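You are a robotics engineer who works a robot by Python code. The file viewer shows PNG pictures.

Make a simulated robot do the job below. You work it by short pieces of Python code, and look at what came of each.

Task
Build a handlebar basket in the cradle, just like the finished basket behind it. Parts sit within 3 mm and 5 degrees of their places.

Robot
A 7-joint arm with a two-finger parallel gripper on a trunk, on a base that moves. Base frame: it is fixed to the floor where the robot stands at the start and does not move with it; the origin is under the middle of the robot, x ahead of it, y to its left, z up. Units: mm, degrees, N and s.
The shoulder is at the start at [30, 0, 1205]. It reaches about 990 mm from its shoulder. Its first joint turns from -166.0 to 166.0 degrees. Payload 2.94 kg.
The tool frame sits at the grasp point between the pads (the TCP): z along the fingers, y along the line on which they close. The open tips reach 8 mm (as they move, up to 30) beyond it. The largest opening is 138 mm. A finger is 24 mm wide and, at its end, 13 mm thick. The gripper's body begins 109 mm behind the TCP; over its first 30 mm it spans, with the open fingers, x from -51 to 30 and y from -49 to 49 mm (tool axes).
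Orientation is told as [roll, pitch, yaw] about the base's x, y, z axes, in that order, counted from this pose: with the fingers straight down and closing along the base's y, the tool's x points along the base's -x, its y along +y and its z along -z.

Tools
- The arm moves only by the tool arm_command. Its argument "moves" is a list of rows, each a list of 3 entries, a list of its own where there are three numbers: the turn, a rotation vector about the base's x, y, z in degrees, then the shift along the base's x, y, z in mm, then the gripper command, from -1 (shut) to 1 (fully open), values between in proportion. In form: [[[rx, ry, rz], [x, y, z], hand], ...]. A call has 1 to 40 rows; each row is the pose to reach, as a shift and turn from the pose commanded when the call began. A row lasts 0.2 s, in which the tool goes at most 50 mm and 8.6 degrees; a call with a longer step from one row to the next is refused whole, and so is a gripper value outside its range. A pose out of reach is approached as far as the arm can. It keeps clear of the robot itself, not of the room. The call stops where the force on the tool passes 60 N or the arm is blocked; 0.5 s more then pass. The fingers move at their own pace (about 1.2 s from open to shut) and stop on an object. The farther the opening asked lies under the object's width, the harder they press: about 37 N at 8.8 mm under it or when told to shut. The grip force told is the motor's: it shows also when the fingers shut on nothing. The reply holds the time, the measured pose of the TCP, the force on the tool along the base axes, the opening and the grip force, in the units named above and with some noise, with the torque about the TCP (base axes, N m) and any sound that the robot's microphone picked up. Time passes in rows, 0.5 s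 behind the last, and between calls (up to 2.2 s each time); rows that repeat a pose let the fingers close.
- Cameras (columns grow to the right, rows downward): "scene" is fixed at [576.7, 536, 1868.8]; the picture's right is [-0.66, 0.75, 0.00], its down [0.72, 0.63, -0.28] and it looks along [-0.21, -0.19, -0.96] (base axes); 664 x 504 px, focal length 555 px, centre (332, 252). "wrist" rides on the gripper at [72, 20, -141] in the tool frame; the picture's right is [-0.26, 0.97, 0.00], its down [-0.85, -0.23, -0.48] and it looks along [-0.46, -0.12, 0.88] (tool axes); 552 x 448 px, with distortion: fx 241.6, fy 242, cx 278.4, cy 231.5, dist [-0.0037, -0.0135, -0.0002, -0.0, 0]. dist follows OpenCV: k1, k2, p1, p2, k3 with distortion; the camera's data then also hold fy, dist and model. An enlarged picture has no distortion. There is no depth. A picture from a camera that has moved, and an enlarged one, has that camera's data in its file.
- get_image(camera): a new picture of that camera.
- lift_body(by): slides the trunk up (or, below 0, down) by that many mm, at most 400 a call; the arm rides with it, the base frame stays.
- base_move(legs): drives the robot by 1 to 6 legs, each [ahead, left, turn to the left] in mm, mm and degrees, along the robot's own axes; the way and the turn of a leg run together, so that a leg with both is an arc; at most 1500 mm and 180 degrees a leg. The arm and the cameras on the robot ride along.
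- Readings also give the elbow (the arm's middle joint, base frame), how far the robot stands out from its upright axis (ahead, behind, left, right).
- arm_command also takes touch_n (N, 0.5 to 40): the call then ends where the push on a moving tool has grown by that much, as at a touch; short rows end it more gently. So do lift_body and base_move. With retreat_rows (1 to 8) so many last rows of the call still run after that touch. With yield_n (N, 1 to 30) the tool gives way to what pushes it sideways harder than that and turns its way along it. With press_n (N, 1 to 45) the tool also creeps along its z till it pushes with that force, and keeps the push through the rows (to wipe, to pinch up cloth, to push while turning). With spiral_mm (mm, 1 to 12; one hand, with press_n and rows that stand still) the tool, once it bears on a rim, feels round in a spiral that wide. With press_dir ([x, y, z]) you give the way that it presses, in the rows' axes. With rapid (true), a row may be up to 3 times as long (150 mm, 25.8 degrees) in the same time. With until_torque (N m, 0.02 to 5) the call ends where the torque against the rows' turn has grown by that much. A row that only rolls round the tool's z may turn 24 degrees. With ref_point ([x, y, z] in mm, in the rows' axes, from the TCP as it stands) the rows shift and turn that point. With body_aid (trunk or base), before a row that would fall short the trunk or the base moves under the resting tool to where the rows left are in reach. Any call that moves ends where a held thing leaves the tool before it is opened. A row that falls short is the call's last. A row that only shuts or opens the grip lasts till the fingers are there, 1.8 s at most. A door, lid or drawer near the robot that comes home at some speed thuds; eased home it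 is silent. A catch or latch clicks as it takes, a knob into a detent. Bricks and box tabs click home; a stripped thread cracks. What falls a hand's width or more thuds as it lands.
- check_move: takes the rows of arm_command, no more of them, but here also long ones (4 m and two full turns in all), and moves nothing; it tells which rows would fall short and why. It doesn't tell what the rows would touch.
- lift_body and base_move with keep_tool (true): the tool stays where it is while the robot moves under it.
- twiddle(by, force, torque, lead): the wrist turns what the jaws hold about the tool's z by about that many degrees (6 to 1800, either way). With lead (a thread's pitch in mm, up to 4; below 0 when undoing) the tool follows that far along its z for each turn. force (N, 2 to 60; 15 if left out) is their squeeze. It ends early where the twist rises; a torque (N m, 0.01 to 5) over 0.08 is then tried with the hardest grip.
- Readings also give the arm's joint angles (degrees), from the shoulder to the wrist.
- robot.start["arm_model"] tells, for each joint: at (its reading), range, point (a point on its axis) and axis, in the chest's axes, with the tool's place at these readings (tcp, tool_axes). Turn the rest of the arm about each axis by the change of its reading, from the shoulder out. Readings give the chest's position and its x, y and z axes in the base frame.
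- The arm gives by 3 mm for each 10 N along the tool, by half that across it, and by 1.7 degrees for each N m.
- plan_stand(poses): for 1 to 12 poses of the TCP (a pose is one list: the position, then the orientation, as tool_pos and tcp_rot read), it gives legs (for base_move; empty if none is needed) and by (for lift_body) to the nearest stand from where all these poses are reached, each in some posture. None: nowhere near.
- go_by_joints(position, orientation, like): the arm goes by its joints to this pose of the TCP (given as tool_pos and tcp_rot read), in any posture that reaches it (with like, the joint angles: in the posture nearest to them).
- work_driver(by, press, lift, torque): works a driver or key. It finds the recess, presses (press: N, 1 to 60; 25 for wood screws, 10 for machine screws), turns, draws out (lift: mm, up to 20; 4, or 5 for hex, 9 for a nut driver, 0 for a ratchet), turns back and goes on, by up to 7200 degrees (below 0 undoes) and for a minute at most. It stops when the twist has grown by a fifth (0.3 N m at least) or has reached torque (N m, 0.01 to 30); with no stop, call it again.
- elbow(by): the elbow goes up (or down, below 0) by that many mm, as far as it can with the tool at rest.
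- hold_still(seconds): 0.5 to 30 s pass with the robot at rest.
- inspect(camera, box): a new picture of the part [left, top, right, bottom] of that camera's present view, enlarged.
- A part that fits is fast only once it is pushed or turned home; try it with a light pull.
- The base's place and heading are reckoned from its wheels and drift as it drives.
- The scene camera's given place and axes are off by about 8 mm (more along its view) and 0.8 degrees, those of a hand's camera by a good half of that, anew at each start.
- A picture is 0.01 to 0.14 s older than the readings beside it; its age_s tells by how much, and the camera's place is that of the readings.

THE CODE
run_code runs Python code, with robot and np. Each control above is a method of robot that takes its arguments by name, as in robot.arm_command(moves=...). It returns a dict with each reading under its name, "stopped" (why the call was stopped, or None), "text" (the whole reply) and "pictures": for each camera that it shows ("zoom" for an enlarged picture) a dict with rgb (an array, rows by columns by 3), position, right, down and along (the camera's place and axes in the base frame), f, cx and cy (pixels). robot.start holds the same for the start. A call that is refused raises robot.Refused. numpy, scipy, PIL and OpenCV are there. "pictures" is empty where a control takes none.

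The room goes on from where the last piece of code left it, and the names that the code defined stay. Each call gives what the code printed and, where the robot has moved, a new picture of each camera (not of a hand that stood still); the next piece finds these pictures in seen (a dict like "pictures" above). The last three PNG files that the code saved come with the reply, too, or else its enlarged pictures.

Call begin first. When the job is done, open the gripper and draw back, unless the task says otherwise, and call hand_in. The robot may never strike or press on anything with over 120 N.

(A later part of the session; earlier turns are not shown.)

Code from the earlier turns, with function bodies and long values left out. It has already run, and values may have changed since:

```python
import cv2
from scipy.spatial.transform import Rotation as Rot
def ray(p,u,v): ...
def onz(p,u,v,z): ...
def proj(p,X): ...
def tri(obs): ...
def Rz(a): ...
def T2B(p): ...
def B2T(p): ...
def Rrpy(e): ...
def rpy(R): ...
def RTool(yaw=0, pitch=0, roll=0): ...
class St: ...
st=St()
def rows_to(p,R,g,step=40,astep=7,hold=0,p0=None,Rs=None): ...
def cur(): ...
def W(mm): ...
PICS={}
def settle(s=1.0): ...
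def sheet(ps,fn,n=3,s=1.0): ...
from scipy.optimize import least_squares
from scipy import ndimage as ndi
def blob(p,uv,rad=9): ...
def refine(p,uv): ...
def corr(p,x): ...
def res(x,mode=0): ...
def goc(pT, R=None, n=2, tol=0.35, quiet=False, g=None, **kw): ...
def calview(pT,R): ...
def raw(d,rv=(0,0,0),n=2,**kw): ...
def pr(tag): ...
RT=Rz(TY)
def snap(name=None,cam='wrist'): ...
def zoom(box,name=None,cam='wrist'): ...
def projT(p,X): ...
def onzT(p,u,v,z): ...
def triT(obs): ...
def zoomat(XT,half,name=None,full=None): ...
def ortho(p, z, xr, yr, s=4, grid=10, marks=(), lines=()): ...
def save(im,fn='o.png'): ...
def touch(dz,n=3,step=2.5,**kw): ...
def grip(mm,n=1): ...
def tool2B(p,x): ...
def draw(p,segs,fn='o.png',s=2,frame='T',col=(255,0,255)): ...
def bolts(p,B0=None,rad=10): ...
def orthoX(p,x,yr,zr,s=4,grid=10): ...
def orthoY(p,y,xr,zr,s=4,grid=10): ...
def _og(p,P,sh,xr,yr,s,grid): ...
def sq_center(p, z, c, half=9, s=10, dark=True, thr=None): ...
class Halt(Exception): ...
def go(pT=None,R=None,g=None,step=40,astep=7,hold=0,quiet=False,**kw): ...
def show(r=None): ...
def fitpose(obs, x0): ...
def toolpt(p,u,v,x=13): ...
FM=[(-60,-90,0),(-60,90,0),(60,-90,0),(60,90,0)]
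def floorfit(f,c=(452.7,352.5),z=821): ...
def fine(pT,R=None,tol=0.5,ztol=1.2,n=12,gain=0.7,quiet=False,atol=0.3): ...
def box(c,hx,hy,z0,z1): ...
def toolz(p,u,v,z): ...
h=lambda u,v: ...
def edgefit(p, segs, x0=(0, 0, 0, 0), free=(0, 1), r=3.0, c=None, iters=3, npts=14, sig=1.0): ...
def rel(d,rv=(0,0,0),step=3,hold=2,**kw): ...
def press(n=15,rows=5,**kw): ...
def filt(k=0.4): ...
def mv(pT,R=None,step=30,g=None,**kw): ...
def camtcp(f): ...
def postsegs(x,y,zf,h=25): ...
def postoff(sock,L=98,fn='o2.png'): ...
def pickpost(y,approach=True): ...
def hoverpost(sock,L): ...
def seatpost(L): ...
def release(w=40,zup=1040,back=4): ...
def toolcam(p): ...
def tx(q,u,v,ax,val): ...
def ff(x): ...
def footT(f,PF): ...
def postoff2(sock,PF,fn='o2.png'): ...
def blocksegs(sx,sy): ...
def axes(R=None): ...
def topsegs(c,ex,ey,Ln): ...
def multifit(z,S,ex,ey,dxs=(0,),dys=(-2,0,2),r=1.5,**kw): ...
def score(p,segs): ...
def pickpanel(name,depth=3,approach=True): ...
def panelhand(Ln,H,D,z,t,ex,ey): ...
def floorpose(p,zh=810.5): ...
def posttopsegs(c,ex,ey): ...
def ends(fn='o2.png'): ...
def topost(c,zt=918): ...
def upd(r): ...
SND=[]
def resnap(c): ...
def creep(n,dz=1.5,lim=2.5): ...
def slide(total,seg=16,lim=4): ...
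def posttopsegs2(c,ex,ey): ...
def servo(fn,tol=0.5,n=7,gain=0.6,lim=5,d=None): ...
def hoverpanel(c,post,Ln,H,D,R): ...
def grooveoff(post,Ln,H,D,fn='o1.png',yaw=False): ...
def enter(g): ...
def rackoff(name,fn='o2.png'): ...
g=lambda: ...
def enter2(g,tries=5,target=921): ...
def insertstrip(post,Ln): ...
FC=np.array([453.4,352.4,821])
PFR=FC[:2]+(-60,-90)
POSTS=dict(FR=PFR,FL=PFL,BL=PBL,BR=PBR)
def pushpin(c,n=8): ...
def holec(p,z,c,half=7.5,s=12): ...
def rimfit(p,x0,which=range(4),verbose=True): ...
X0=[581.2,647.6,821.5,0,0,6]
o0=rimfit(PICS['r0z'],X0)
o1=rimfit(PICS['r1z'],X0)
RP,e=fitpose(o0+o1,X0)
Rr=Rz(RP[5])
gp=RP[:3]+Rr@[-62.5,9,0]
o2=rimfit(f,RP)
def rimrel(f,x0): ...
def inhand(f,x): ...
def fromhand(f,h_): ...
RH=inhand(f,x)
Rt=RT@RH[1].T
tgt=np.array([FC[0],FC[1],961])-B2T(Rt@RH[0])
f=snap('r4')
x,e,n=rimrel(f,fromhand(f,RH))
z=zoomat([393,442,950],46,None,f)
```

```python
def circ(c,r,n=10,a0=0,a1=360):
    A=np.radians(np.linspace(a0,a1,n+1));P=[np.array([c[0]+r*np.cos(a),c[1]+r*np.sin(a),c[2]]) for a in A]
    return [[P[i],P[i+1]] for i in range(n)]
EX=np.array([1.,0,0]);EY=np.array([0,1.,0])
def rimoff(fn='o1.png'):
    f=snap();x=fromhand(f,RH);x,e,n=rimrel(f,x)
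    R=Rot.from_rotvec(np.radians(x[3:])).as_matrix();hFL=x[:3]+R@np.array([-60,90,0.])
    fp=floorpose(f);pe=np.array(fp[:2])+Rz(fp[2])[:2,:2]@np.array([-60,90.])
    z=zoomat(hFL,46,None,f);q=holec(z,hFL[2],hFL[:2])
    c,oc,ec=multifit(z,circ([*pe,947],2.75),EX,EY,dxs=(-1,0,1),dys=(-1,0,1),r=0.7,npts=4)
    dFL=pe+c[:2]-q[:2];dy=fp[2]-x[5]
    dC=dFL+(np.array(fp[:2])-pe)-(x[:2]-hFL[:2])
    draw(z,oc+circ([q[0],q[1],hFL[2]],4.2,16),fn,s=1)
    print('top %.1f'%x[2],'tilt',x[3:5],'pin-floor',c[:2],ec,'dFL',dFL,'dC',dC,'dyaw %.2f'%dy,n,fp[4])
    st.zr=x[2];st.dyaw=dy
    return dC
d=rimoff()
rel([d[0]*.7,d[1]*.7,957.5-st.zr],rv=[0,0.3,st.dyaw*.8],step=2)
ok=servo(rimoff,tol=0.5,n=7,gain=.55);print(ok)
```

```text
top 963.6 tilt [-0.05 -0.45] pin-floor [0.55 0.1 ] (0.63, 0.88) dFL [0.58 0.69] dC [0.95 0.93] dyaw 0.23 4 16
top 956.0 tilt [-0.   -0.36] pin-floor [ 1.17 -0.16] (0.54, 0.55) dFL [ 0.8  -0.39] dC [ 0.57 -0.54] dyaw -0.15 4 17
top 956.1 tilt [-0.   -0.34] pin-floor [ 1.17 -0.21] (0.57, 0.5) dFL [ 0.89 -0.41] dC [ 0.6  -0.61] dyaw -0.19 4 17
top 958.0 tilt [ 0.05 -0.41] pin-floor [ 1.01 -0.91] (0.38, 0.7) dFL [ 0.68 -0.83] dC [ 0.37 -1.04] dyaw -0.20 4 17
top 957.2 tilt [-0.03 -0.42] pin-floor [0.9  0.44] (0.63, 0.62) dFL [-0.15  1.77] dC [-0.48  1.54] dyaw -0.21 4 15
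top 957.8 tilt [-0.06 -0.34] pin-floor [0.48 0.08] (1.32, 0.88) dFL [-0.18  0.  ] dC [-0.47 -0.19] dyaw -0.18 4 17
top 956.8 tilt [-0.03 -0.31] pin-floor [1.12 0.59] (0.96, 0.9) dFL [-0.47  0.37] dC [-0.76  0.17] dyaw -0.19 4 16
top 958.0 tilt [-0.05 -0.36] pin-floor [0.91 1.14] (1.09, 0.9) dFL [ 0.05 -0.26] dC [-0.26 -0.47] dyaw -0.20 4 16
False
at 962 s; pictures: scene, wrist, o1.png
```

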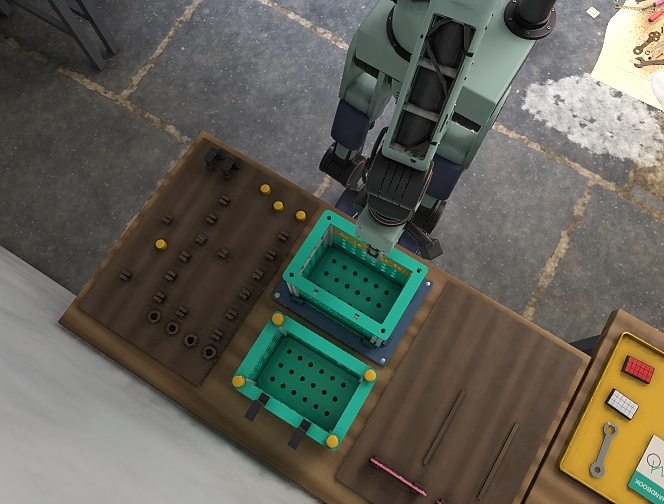

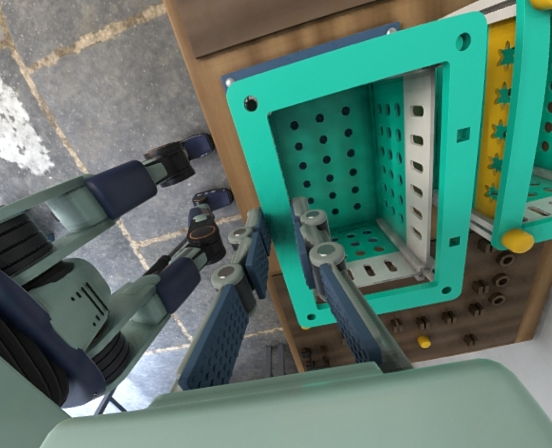

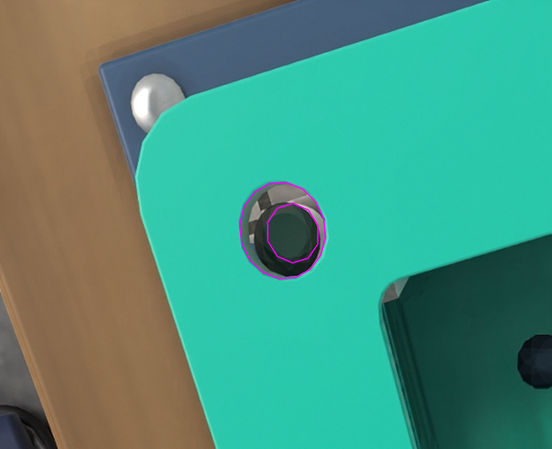

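```python
ok=creep(5,dz=1.6,lim=2.5)
f=snap();x,e,n=rimrel(f,fromhand(f,RH));print(inhand(f,x)[0],x,e,n);print(floorpose(f))
R=Rot.from_rotvec(np.radians(x[3:])).as_matrix()
sheet([zoomat(x[:3]+R@np.array(m,float),30,None,f) for m in FM],'o1.png',2)
```

```text
972.0 F [ 0.21 -0.12 -1.02] Tq [2. 9. 1.] yaw -90.0 
971.4 F [-0.74 -0.17 -0.2 ] Tq [-6.  3. -2.] yaw -89.9 STOP
[-9.57 63.02 16.88] [455.02 353.71 955.12  -0.17  -0.24   0.12] 0.05680971635568867 4
(np.float64(453.26462458808237), np.float64(353.189870762288), np.float64(-0.03806096127811488), np.float64(1.005723044743866), 16, np.float64(0.1803201883424208))
at 965 s; pictures: scene, wrist, o1.png
```

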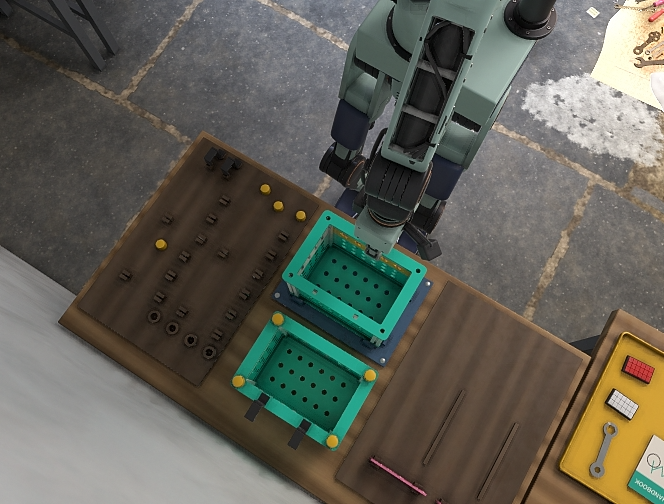

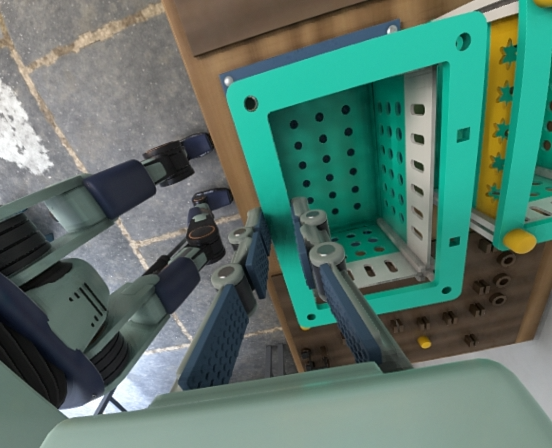

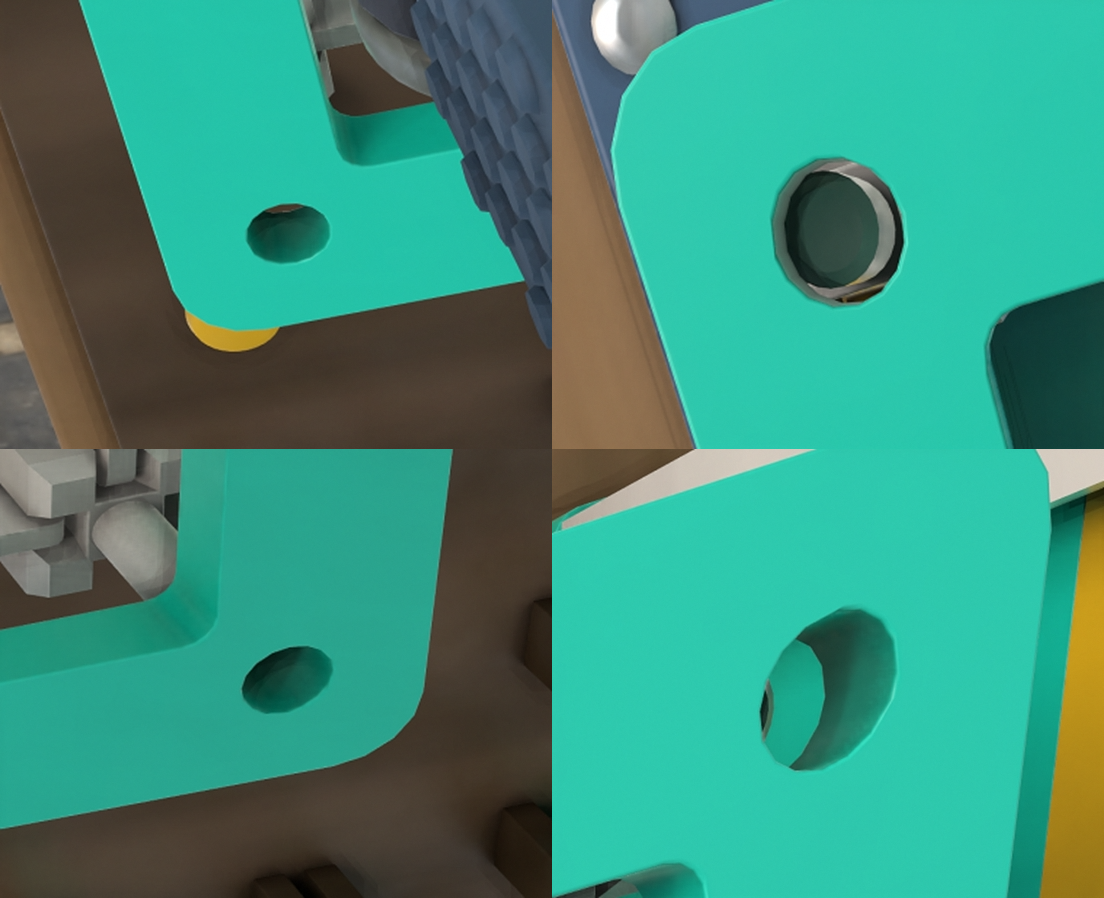

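```python
def rimstate():
    f=snap();x,e,n=rimrel(f,fromhand(f,RH));fp=floorpose(f)
    d=np.array(fp[:2])+[0.6,0.15]-x[:2];print('   top %.1f'%x[2],'tilt',x[3:5],'d',d,'dyaw %.2f'%(fp[2]-x[5]),'inhand',inhand(f,x)[0]);st.zr=x[2];st.f=f;st.x=x
    return d
for k in range(5):
    servo(rimstate,tol=0.55,n=4,gain=.7)
    ok=True
    while ok and st.zr>949:
        ok=creep(1,dz=1.6,lim=2.5);d=rimstate()
    if ok: break
R=Rot.from_rotvec(np.radians(st.x[3:])).as_matrix()
sheet([zoomat(st.x[:3]+R@np.array(m,float),30,None,st.f) for m in FM],'o1.png',2)
```

```text
top 955.1 tilt [-0.17 -0.25] d [-1.14 -0.37] dyaw -0.15 inhand [-9.57 63.01 16.88]
   top 953.7 tilt [-0.05 -0.23] d [ 0.15 -0.39] dyaw -0.11 inhand [-9.42 62.97 16.95]
  ## t=966.9 heard: pop, pop
969.5 F [ 0.32  0.04 -0.77] Tq [5. 1. 2.] yaw -90.0 
   top 953.8 tilt [-0.02 -0.35] d [ 1.59 -0.05] dyaw -0.19 inhand [-9.35 62.95 17.04]
967.6 F [ 0.    0.07 -0.94] Tq [ 1.  7. -1.] yaw -89.9 
   top 950.7 tilt [ 0.03 -0.12] d [ 1.13 -0.03] dyaw -0.17 inhand [-9.43 63.17 16.92]
966.3 F [ 0.14  0.23 -0.64] Tq [2. 5. 4.] yaw -89.9 
   top 949.1 tilt [-0.04 -0.07] d [0.46 0.43] dyaw -0.23 inhand [-9.66 63.12 16.8 ]
964.5 F [ 0.09  0.5  -0.87] Tq [4. 5. 5.] yaw -89.9 
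   top 947.2 tilt [-0.01 -0.19] d [0.61 0.5 ] dyaw -0.19 inhand [-9.65 63.04 16.85]
at 971 s; pictures: scene, wrist, o1.png
```

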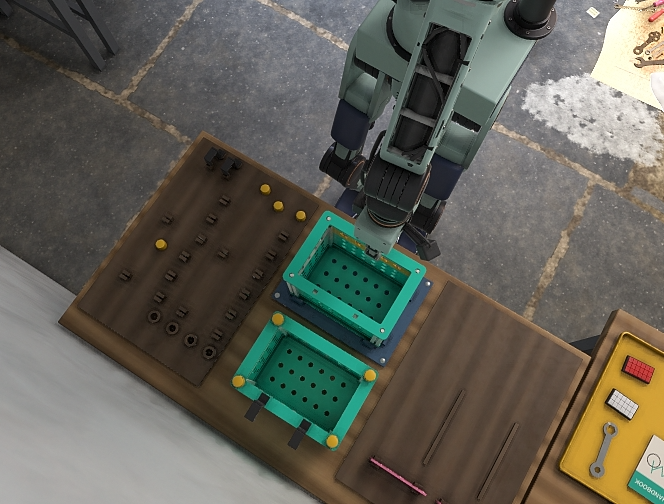

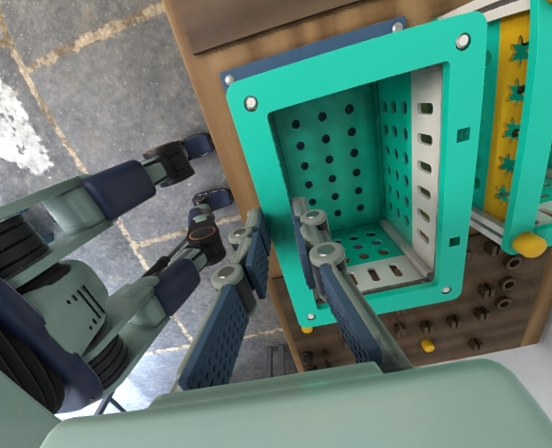

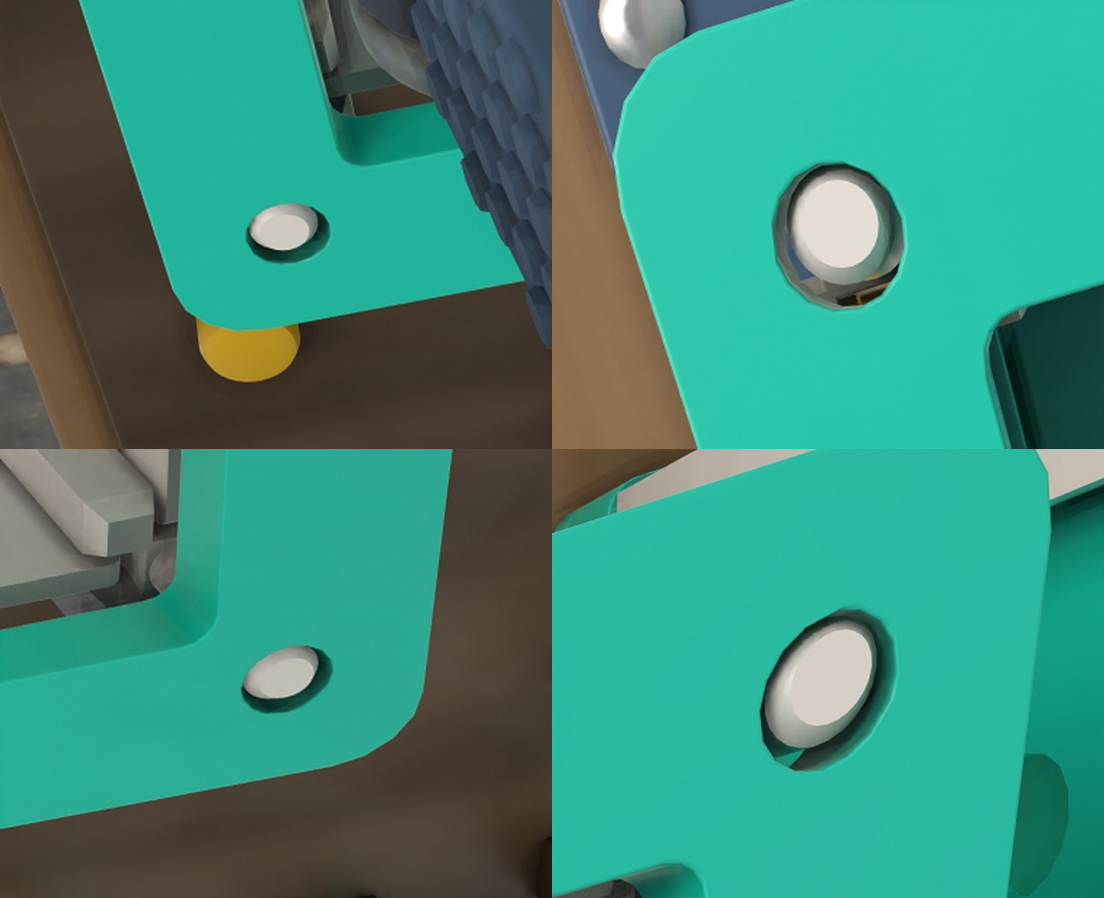

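```python
r=rel([0,0.3,-13],step=1.2,hold=0,touch_n=4);show();rimstate()
press(6,rows=3);rimstate()
rel([0,0,1.5]);grip(36);st.cp=st.p.copy();mv([cur()[0],cur()[1],1010],step=12)
grip(138);mv([453,352,1030],RTool(-90));settle(.5)
f=snap('r5');z=zoomat([453,352,930],175,'r5z',f);save(cv2.resize(z['rgb'],None,fx=2,fy=2,interpolation=cv2.INTER_CUBIC),'o1.png');print(floorpose(f))
```

```text
## t=973.8 heard: pop, snap, snap
T [392.5 362.8 954.8] rpy [  0.4   0.1 -90.1] F [-0.   0.5  1.5] Tq [-7.  5. -2.] w 19.8 gf 37.0 STOP stopped in row 11: the force on the tool changed by as much as was asked; the commanded pose now lies on the row's line, as far along as the tool got
    ['heard: pop, snap, snap']
Traceback (most recent call last):
  File "code106", line 3, in rimstate
    f=snap();x,e,n=rimrel(f,fromhand(f,RH));fp=floorpose(f)
                   ~~~~~~^^^^^^^^^^^^^^^^^^
  File "code102", line 6, in rimrel
    o=rimfit(f,x0,verbose=False);x,e=fitpose(o,x0);return x,e,len(o)
                                     ~~~~~~~^^^^^^
  File "code31", line 7, in fitpose
    s=least_squares(f,np.array(x0,float));return s.x,np.sqrt((s.fun**2).mean())
  File "code31", line 6, in f
    return np.concatenate([projT(p,x[:3]+R@np.array(m,float))[0]-np.array(uv) for p,m,uv in obs])
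           ~~~~~~~~~~~~~~^^^^^^^^^^^^^^^^^^^^^^^^^^^^^^^^^^^^^^^^^^^^^^^^^^^^^^^^^^^^^^^^^^^^^^^^
ValueError: need at least one array to concatenate
at 974 s; pictures: scene, wrist
```

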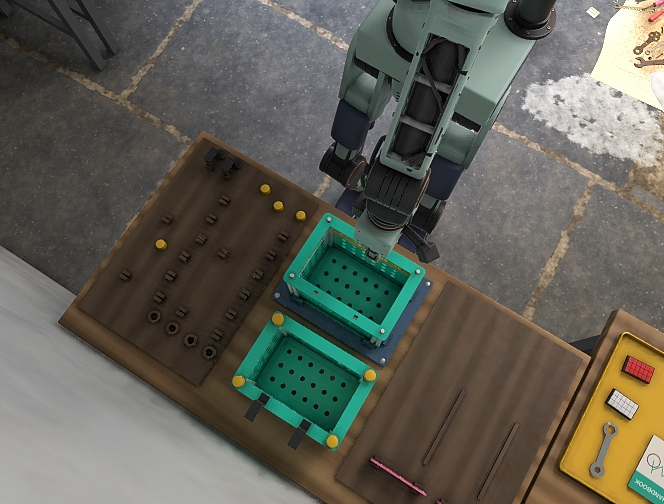

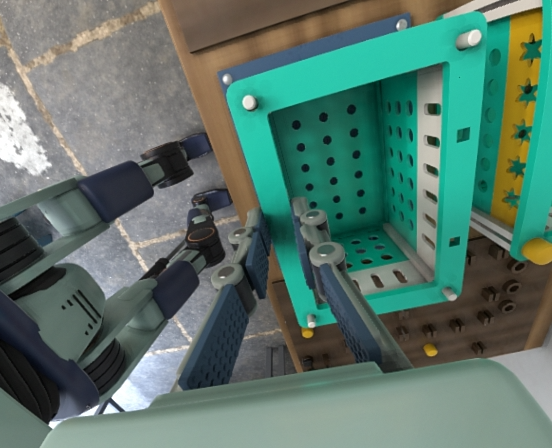

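```python
grip(36);st.cp=st.p.copy();mv([cur()[0],cur()[1],1010],step=12)
grip(0,2)
mv([420,300,1010],RTool(-45))
for k,c in POSTS.items(): print(k,pushpin(c))
grip(138);mv([500,345,1040],RTool(0));settle(.5)
f=snap('r5');z=zoomat([453,352,930],160,'r5z',f);save(cv2.resize(z['rgb'],None,fx=2,fy=2,interpolation=cv2.INTER_CUBIC),'o1.png');print(floorpose(f))
```

```text
## t=984.5 heard: pop
T [392.8 256.7 973.1] rpy [ 0.6  0.4 -0.1] F [0.2 0.5 1.1] Tq [0. 1. 1.] w 0.1 gf 29.7 STOP stopped in row 10: the force on the tool changed by as much as was asked; the commanded pose now lies on the row's line, as far along as the tool got
    ['heard: pop']
FR [(984.5, 'heard: pop')]
  ## t=991.4 heard: pop
T [392.9 435.4 974.3] rpy [ 0.6  0.1 -0.4] F [0.1 0.4 0.6] Tq [2. 2. 2.] w 0.1 gf 29.9 STOP stopped in row 9: the force on the tool changed by as much as was asked; the commanded pose now lies on the row's line, as far along as the tool got
    ['heard: pop']
FL [(991.4, 'heard: pop')]
  ## t=998.7 heard: snap
T [512.7 436.8 972.7] rpy [ 0.6  0.  -0.2] F [-1.2  0.   0.6] Tq [-1.  0. -4.] w 0.1 gf 29.5 STOP stopped in row 11: the force on the tool changed by as much as was asked; the commanded pose now lies on the row's line, as far along as the tool got
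    ['heard: snap']
BL [(998.7, 'heard: snap')]
T [514.7 256.7 974.5] rpy [ 0.6 -0.1 -0.2] F [0.7 0.6 0.7] Tq [ 2.  3. -1.] w 0.1 gf 29.6 STOP stopped in row 10: the force on the tool changed by as much as was asked; the commanded pose now lies on the row's line, as far along as the tool got
T [514.9 256.7 974.3] rpy [ 0.7 -0.1 -0. ] F [-1.5 -0.   8.7] Tq [ 6.  5. -1.] w 0.1 gf 29.7 
BR []
(np.float64(454.40100812467296), np.float64(352.74380001893394), np.float64(-0.014840045310972624), np.float64(1.002813666396213), 18, np.float64(0.2132009244713231))
at 1012 s; pictures: scene, wrist, o1.png
```

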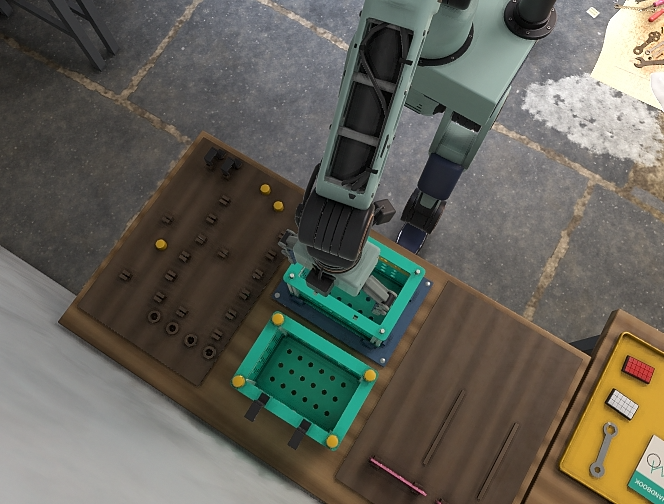

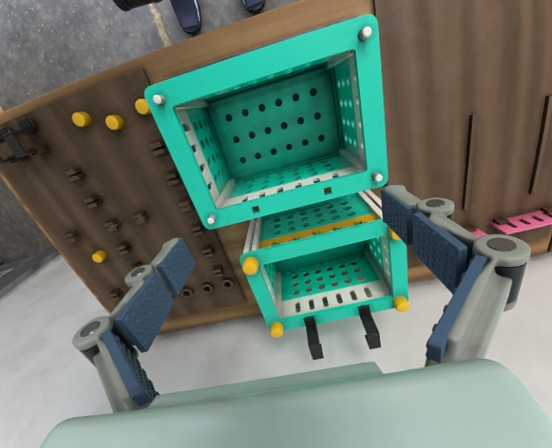

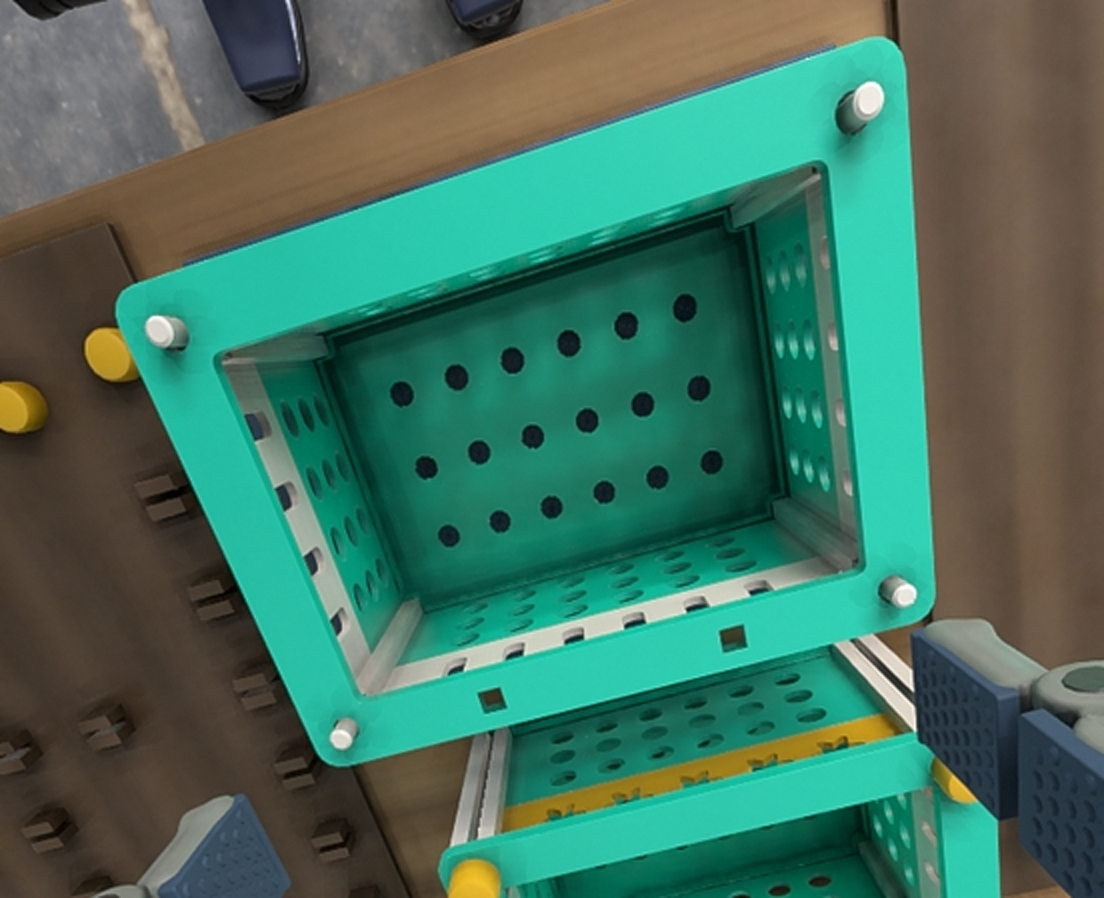

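```python
print(SND)
f=PICS['r5']
for uv in [(80,119),(114,122),(98,256)]: print(onzT(f,*uv,814))
mv([450,130,1030],RTool(0));mv([420,80,930]);settle(.5)
f=snap('c0');z=zoomat([385,70,820],190,'c0z',f)
save(ortho(z,818,(330,460),(-70,220),4),'o1.png')
z=zoomat([385,-25,830],55,'h0z',f);save(cv2.resize(z['rgb'],None,fx=2,fy=2,interpolation=cv2.INTER_CUBIC),'o2.png')
```

```text
[(490.7, 'heard: snap'), (508.5, 'heard: snap'), (536.9, 'heard: pop'), (554.7, 'heard: pop'), (566.0, 'heard: snap'), (604.6, 'heard: pop'), (679.6, 'heard: pop'), (683.6, 'heard: pop'), (776.4, 'heard: snap'), (784.0, 'heard: pop'), (898.6, 'heard: snap'), (906.0, 'heard: snap'), (912.6, 'heard: snap'), (919.7, 'heard: snap'), (966.9, 'heard: pop, pop'), (973.8, 'heard: pop, snap, snap'), (984.5, 'heard: pop'), (991.4, 'heard: pop'), (998.7, 'heard: snap')]
[370.85  92.99 814.  ]
[387.52 137.09 814.  ]
[577.55 -18.52 814.  ]
at 1016 s; pictures: scene, wrist, o1.png, o2.png
```

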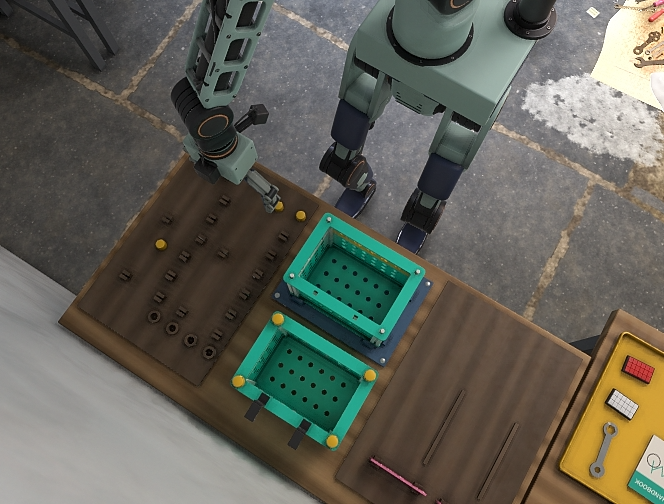

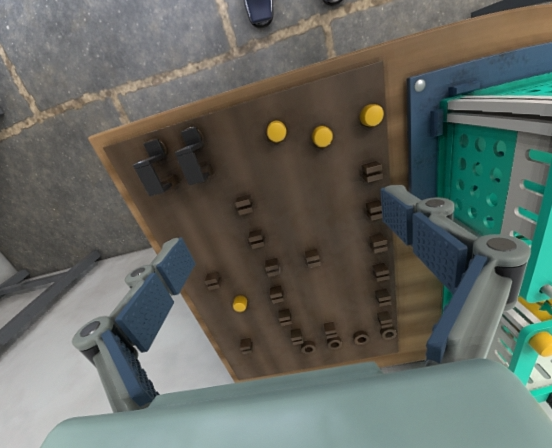

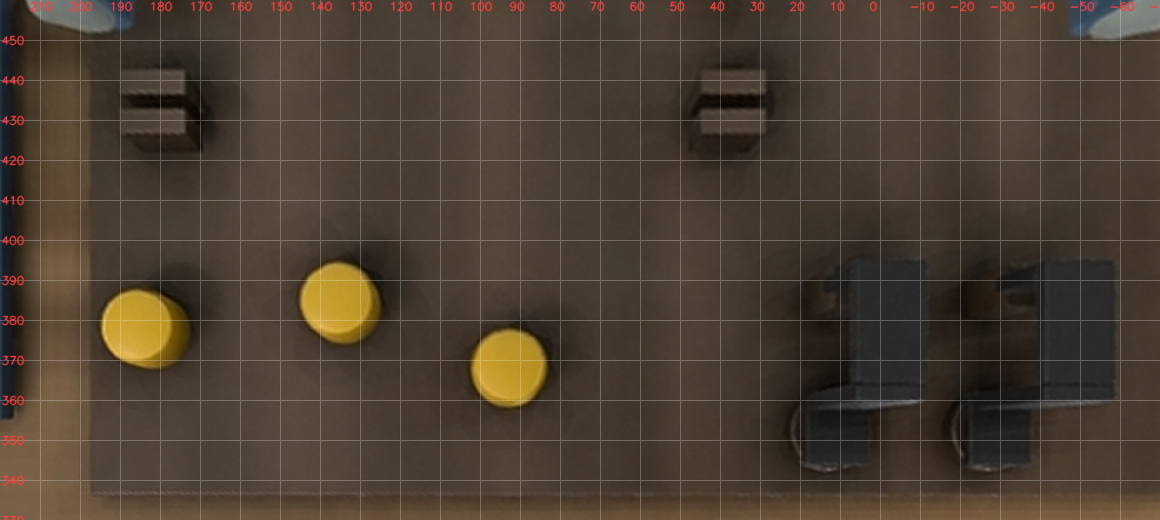

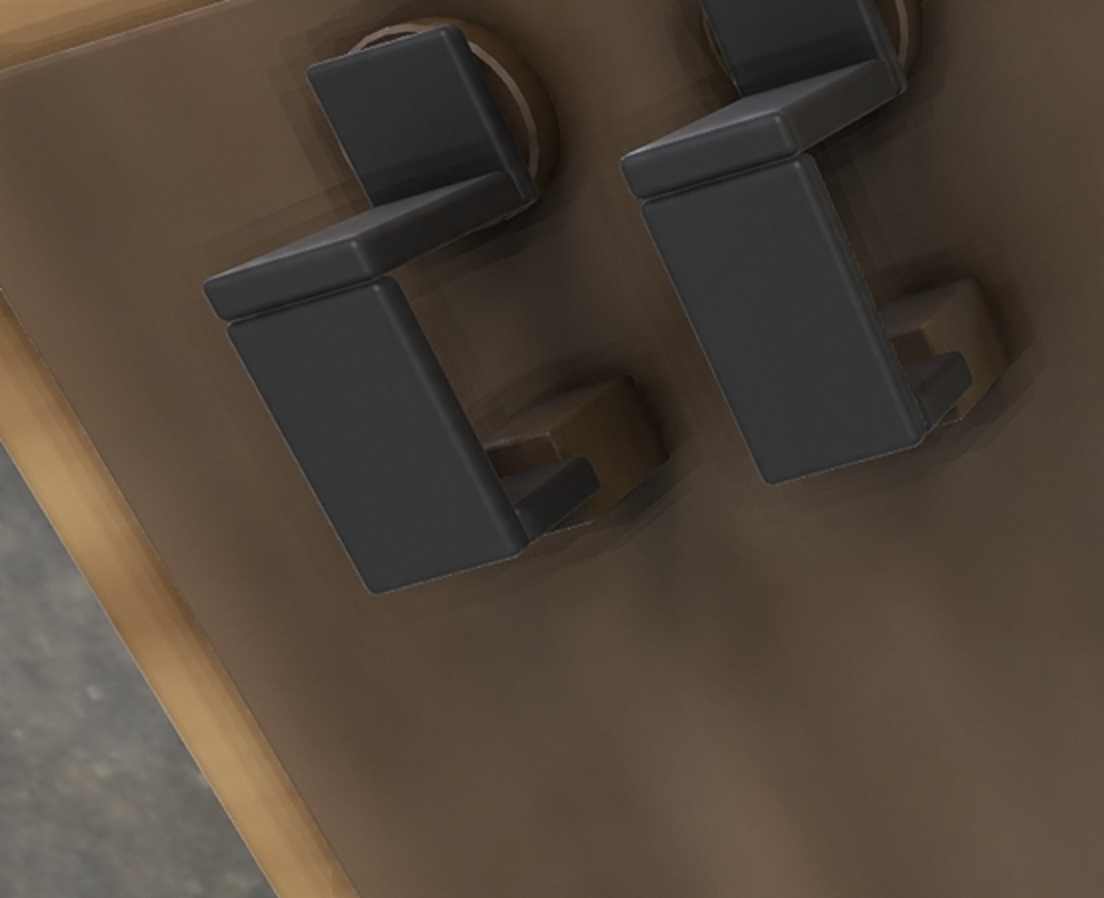

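```python
CAPS=[(379,186),(385.7,136),(369,93),(578,-18)]
def capsegs(c,zb,H=14,r=9.0,sides=True,cam=None):
    # outline of a standing cylinder seen from the camera
    v=B2T(cam)[:2]-np.array(c[:2]);a=np.degrees(np.arctan2(v[1],v[0]))
    S=circ([c[0],c[1],zb+0.5],r,4,a-45,a+45)+circ([c[0],c[1],zb+H-1],r,4,a+135,a+225)
    if sides: S+=circ([c[0],c[1],zb+H/2],r,1,a+80,a+100)+circ([c[0],c[1],zb+H/2],r,1,a-100,a-80)
    return S
def yellowc(p,c,zc,half=22):
    im=ortho(p,zc,(c[0]-half,c[0]+half),(c[1]-half,c[1]+half),6,grid=0).astype(float)
    m=(im[...,0]>90)&(im[...,2]<0.45*im[...,0])&(im[...,1]>0.55*im[...,0])
    l,n=ndi.label(m);sz=ndi.sum(m,l,range(1,n+1));yy,xx=np.nonzero(l==1+int(np.argmax(sz)))
    x0,x1=np.percentile(yy,[.2,99.8]);y0,y1=np.percentile(xx,[.2,99.8])
    return np.array([c[0]+half-(x0+x1)/12,c[1]+half-(y0+y1)/12,(x1-x0)/6,(y1-y0)/6])
grip(36)
c=CAPS[0]
mv([c[0],c[1]-30,930],RTool(0));mv([c[0],c[1],900]);mv([c[0],c[1],862],step=10);settle(.5)
f=snap();t=camtcp(f);z=zoomat([c[0],c[1],811],46,None,f)
q=yellowc(z,c,811.5);print(q,t)
draw(z,capsegs(q,804.5,cam=z['position']),'o1.png')
```

```text
[380.42 186.33  22.83  19.67] [377.57 186.03 863.22]
at 1021 s; pictures: scene, wrist, o1.png
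```

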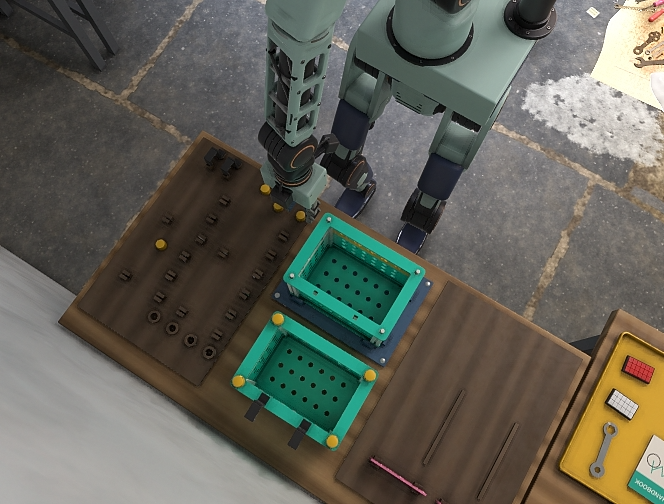

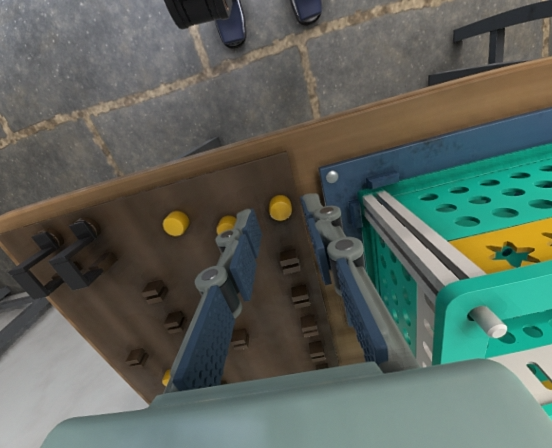

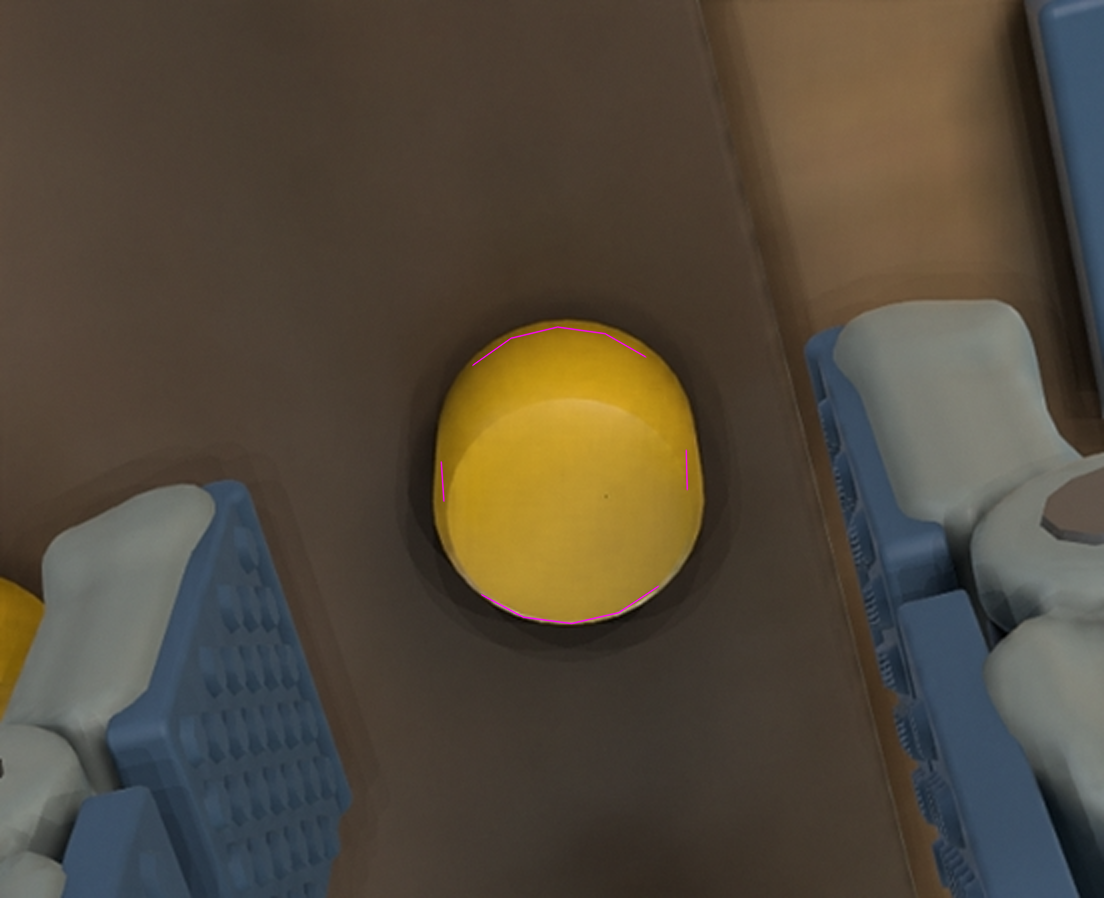

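```python
def capoff(c):
    f=snap();t=camtcp(f);z=zoomat([c[0],c[1],811],46,None,f);q=yellowc(z,c,811.5);print('cap',q,'d',q[:2]-t[:2],'z %.1f'%t[2]);st.t=t
    return q[:2]-t[:2]
def pickcap(c,approach=True):
    if approach:
        grip(36);mv([c[0],c[1]-(30 if c[1]>160 else 0),1010],RTool(0));mv([c[0],c[1],900]);mv([c[0],c[1],862],step=10)
    d=capoff(c);assert np.linalg.norm(d)<8;c=st.t[:2]+d
    rel([d[0],d[1],0]);r=rel([0,0,-34],step=2.5,hold=0,touch_n=3);show();assert r['stopped'] and B2T(st.p)[2]<839
    rel([0,0,3]);zs=[]
    for i in range(5):
        d=capoff(c);zs+=[st.t[2],B2T(st.p)[2]]
        if abs(d[0])<1.0 and abs(d[1])<1.0: break
        rel([.6*d[0],.6*d[1],0])
    grip(0,1);show();assert 17<st.r['width']<21
    rel([0,0,15],step=4)
    if c[1]>160: mv([c[0],c[1]-15,880],step=15)
    mv([cur()[0],cur()[1],1020],step=25)
    return np.mean(zs)-811.5
RZ=938.7
def rimsegs(c,z=RZ):
    S=[]
    for s in(-1,1):
        for a,b in((-88,-50),(-35,35),(50,88)): S.append([(c[0]+s*73,c[1]+a,z),(c[0]+s*73,c[1]+b,z)])
        for a,b in((-58,0),(0,58)): S.append([(c[0]+a,c[1]+s*103,z),(c[0]+b,c[1]+s*103,z)])
        for a,b in((-76,0),(0,76)): S.append([(c[0]+s*52,c[1]+a,z),(c[0]+s*52,c[1]+b,z)])
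        S.append([(c[0]-46,c[1]+s*82,z),(c[0]+46,c[1]+s*82,z)])
    return S
def rimpose(f):
    S=rimsegs(FC)
    cam=B2T(f['position'])
    # keep the edges whose side wall is turned away from the camera (clean outlines)
    K=[]
    for a,b in S:
        m=(np.array(a)+b)/2;r=m[:2]-FC[:2];ax=0 if a[0]==b[0] else 1
        outer=abs(r[ax])>(60,90)[ax];n=np.sign(r[ax])*(1 if outer else -1)
        uv=projT(f,[a,b])
        if n*(cam[ax]-m[ax])<4 and (uv[:,0]>2).all() and (uv[:,0]<549).all() and (uv[:,1]>2).all() and (uv[:,1]<365).all(): K.append([a,b])
    best=None
    for dx in(-2,0,2):
        for dy in(-2,0,2):
            x,o,e=edgefit(f,K,x0=(dx,dy,0,0),free=(0,1,2,3),r=2,c=[*FC[:2],RZ],sig=.7);sc=score(f,o)
            if best is None or sc>best[0]: best=(sc,x,o,e)
    return best[1:]
LC=pickcap(CAPS[0],False);print(LC)
mv([PFR[0],PFR[1],1020]);mv([PFR[0],PFR[1],947+32+7+LC],step=15);settle(.5)
f=snap('k0');x,o,e=rimpose(f);print(x,e);draw(f,o,'o1.png')
z=zoomat([*PFR,950],46,'k0z',f);pe=FC[:2]+x[:2]+Rz(x[3])[:2,:2]@(PFR-FC[:2])
draw(z,circ([*pe,947+x[2]],2.75)+circ([*pe,RZ+x[2]],4.2),'o2.png')
```

```text
cap [380.42 186.33  22.83  19.67] d [2.84 0.31] z 863.2
T [381.9 186.7 836.4] rpy [ 0.5  0.1 -0.2] F [ 0.2 -0.3  0. ] Tq [ 1. -2. -3.] w 36.1 gf 0.1 STOP stopped in row 13: the force on the tool changed by as much as was asked; the commanded pose now lies on the row's line, as far along as the tool got
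cap [380.58 185.75  23.67  19.17] d [-0.29 -0.  ] z 838.9
T [381.5 186.8 839. ] rpy [ 0.5  0.1 -0.2] F [ 0.6 -0.2  0.4] Tq [ 3. -1.  0.] w 18.2 gf 36.3 
27.46613242675653
[-2.17 -1.19  0.13  0.06] (0.26, 0.93)
at 1033 s; pictures: scene, wrist, o1.png, o2.png
```

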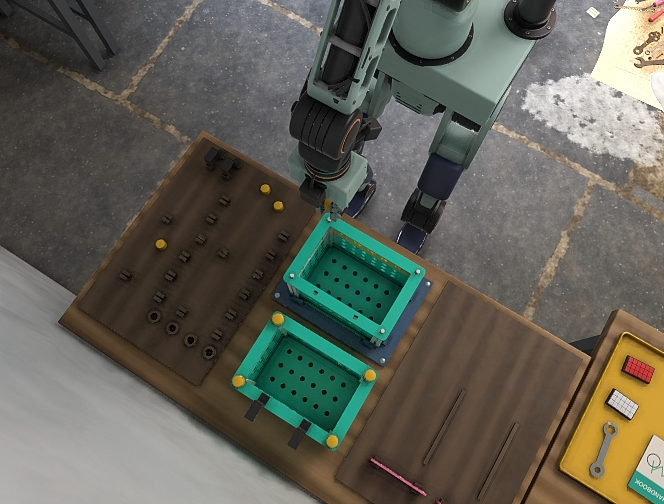

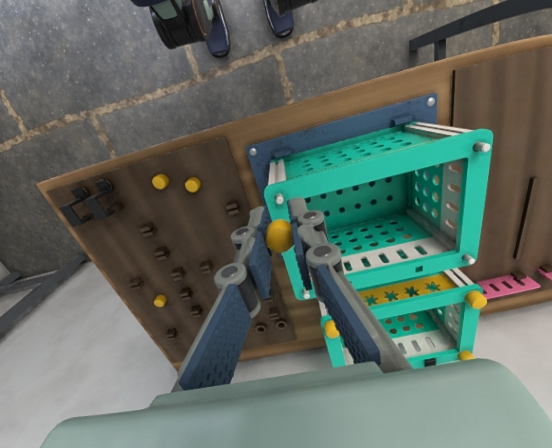

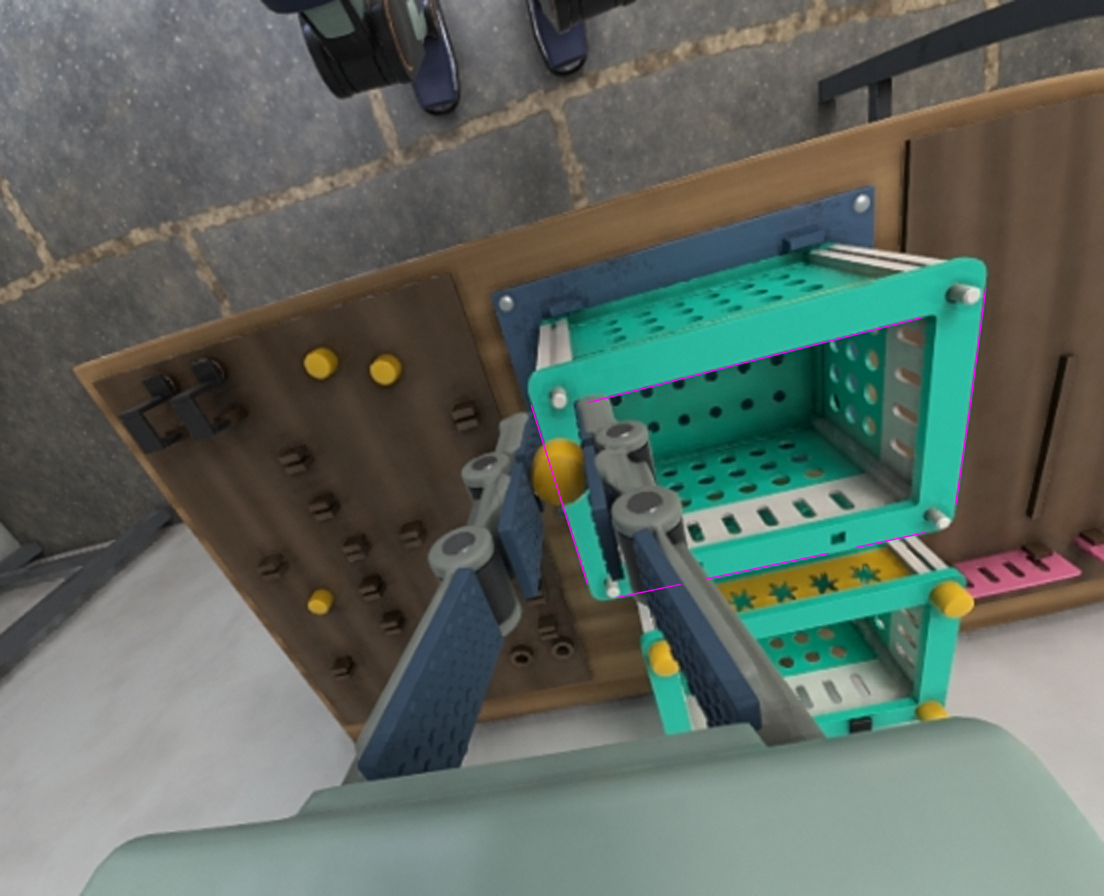

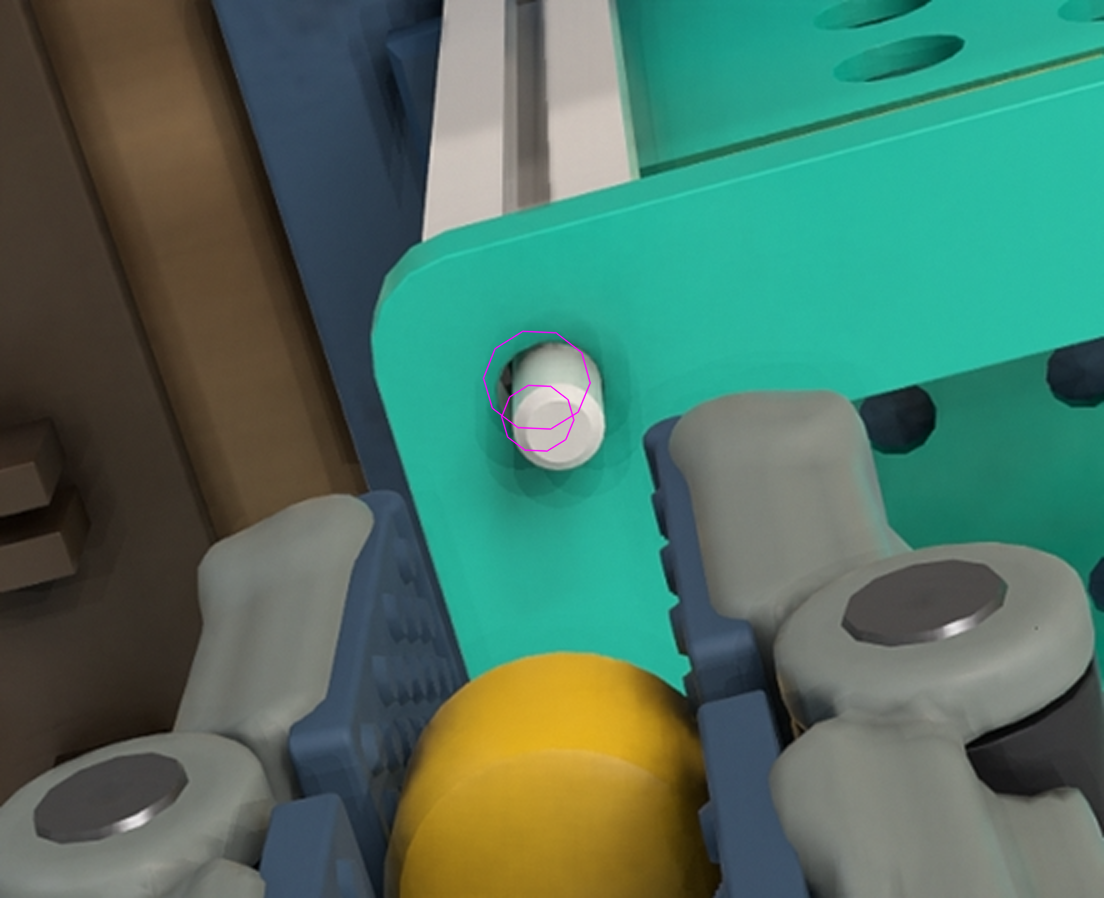

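```python
z=zoom([233,195,325,270],'kh');t=camtcp(z)
S=[]
for zz in (t[2]-LC-7,t[2]-LC+7): S+=circ([t[0],t[1],zz],8.8,20)
draw(z,S,'o1.png')
a=zoom([310,185,350,225],cam='scene');save(a['rgb'],'o2.png')
```

```text
at 1033 s; pictures: o1.png, o2.png
```

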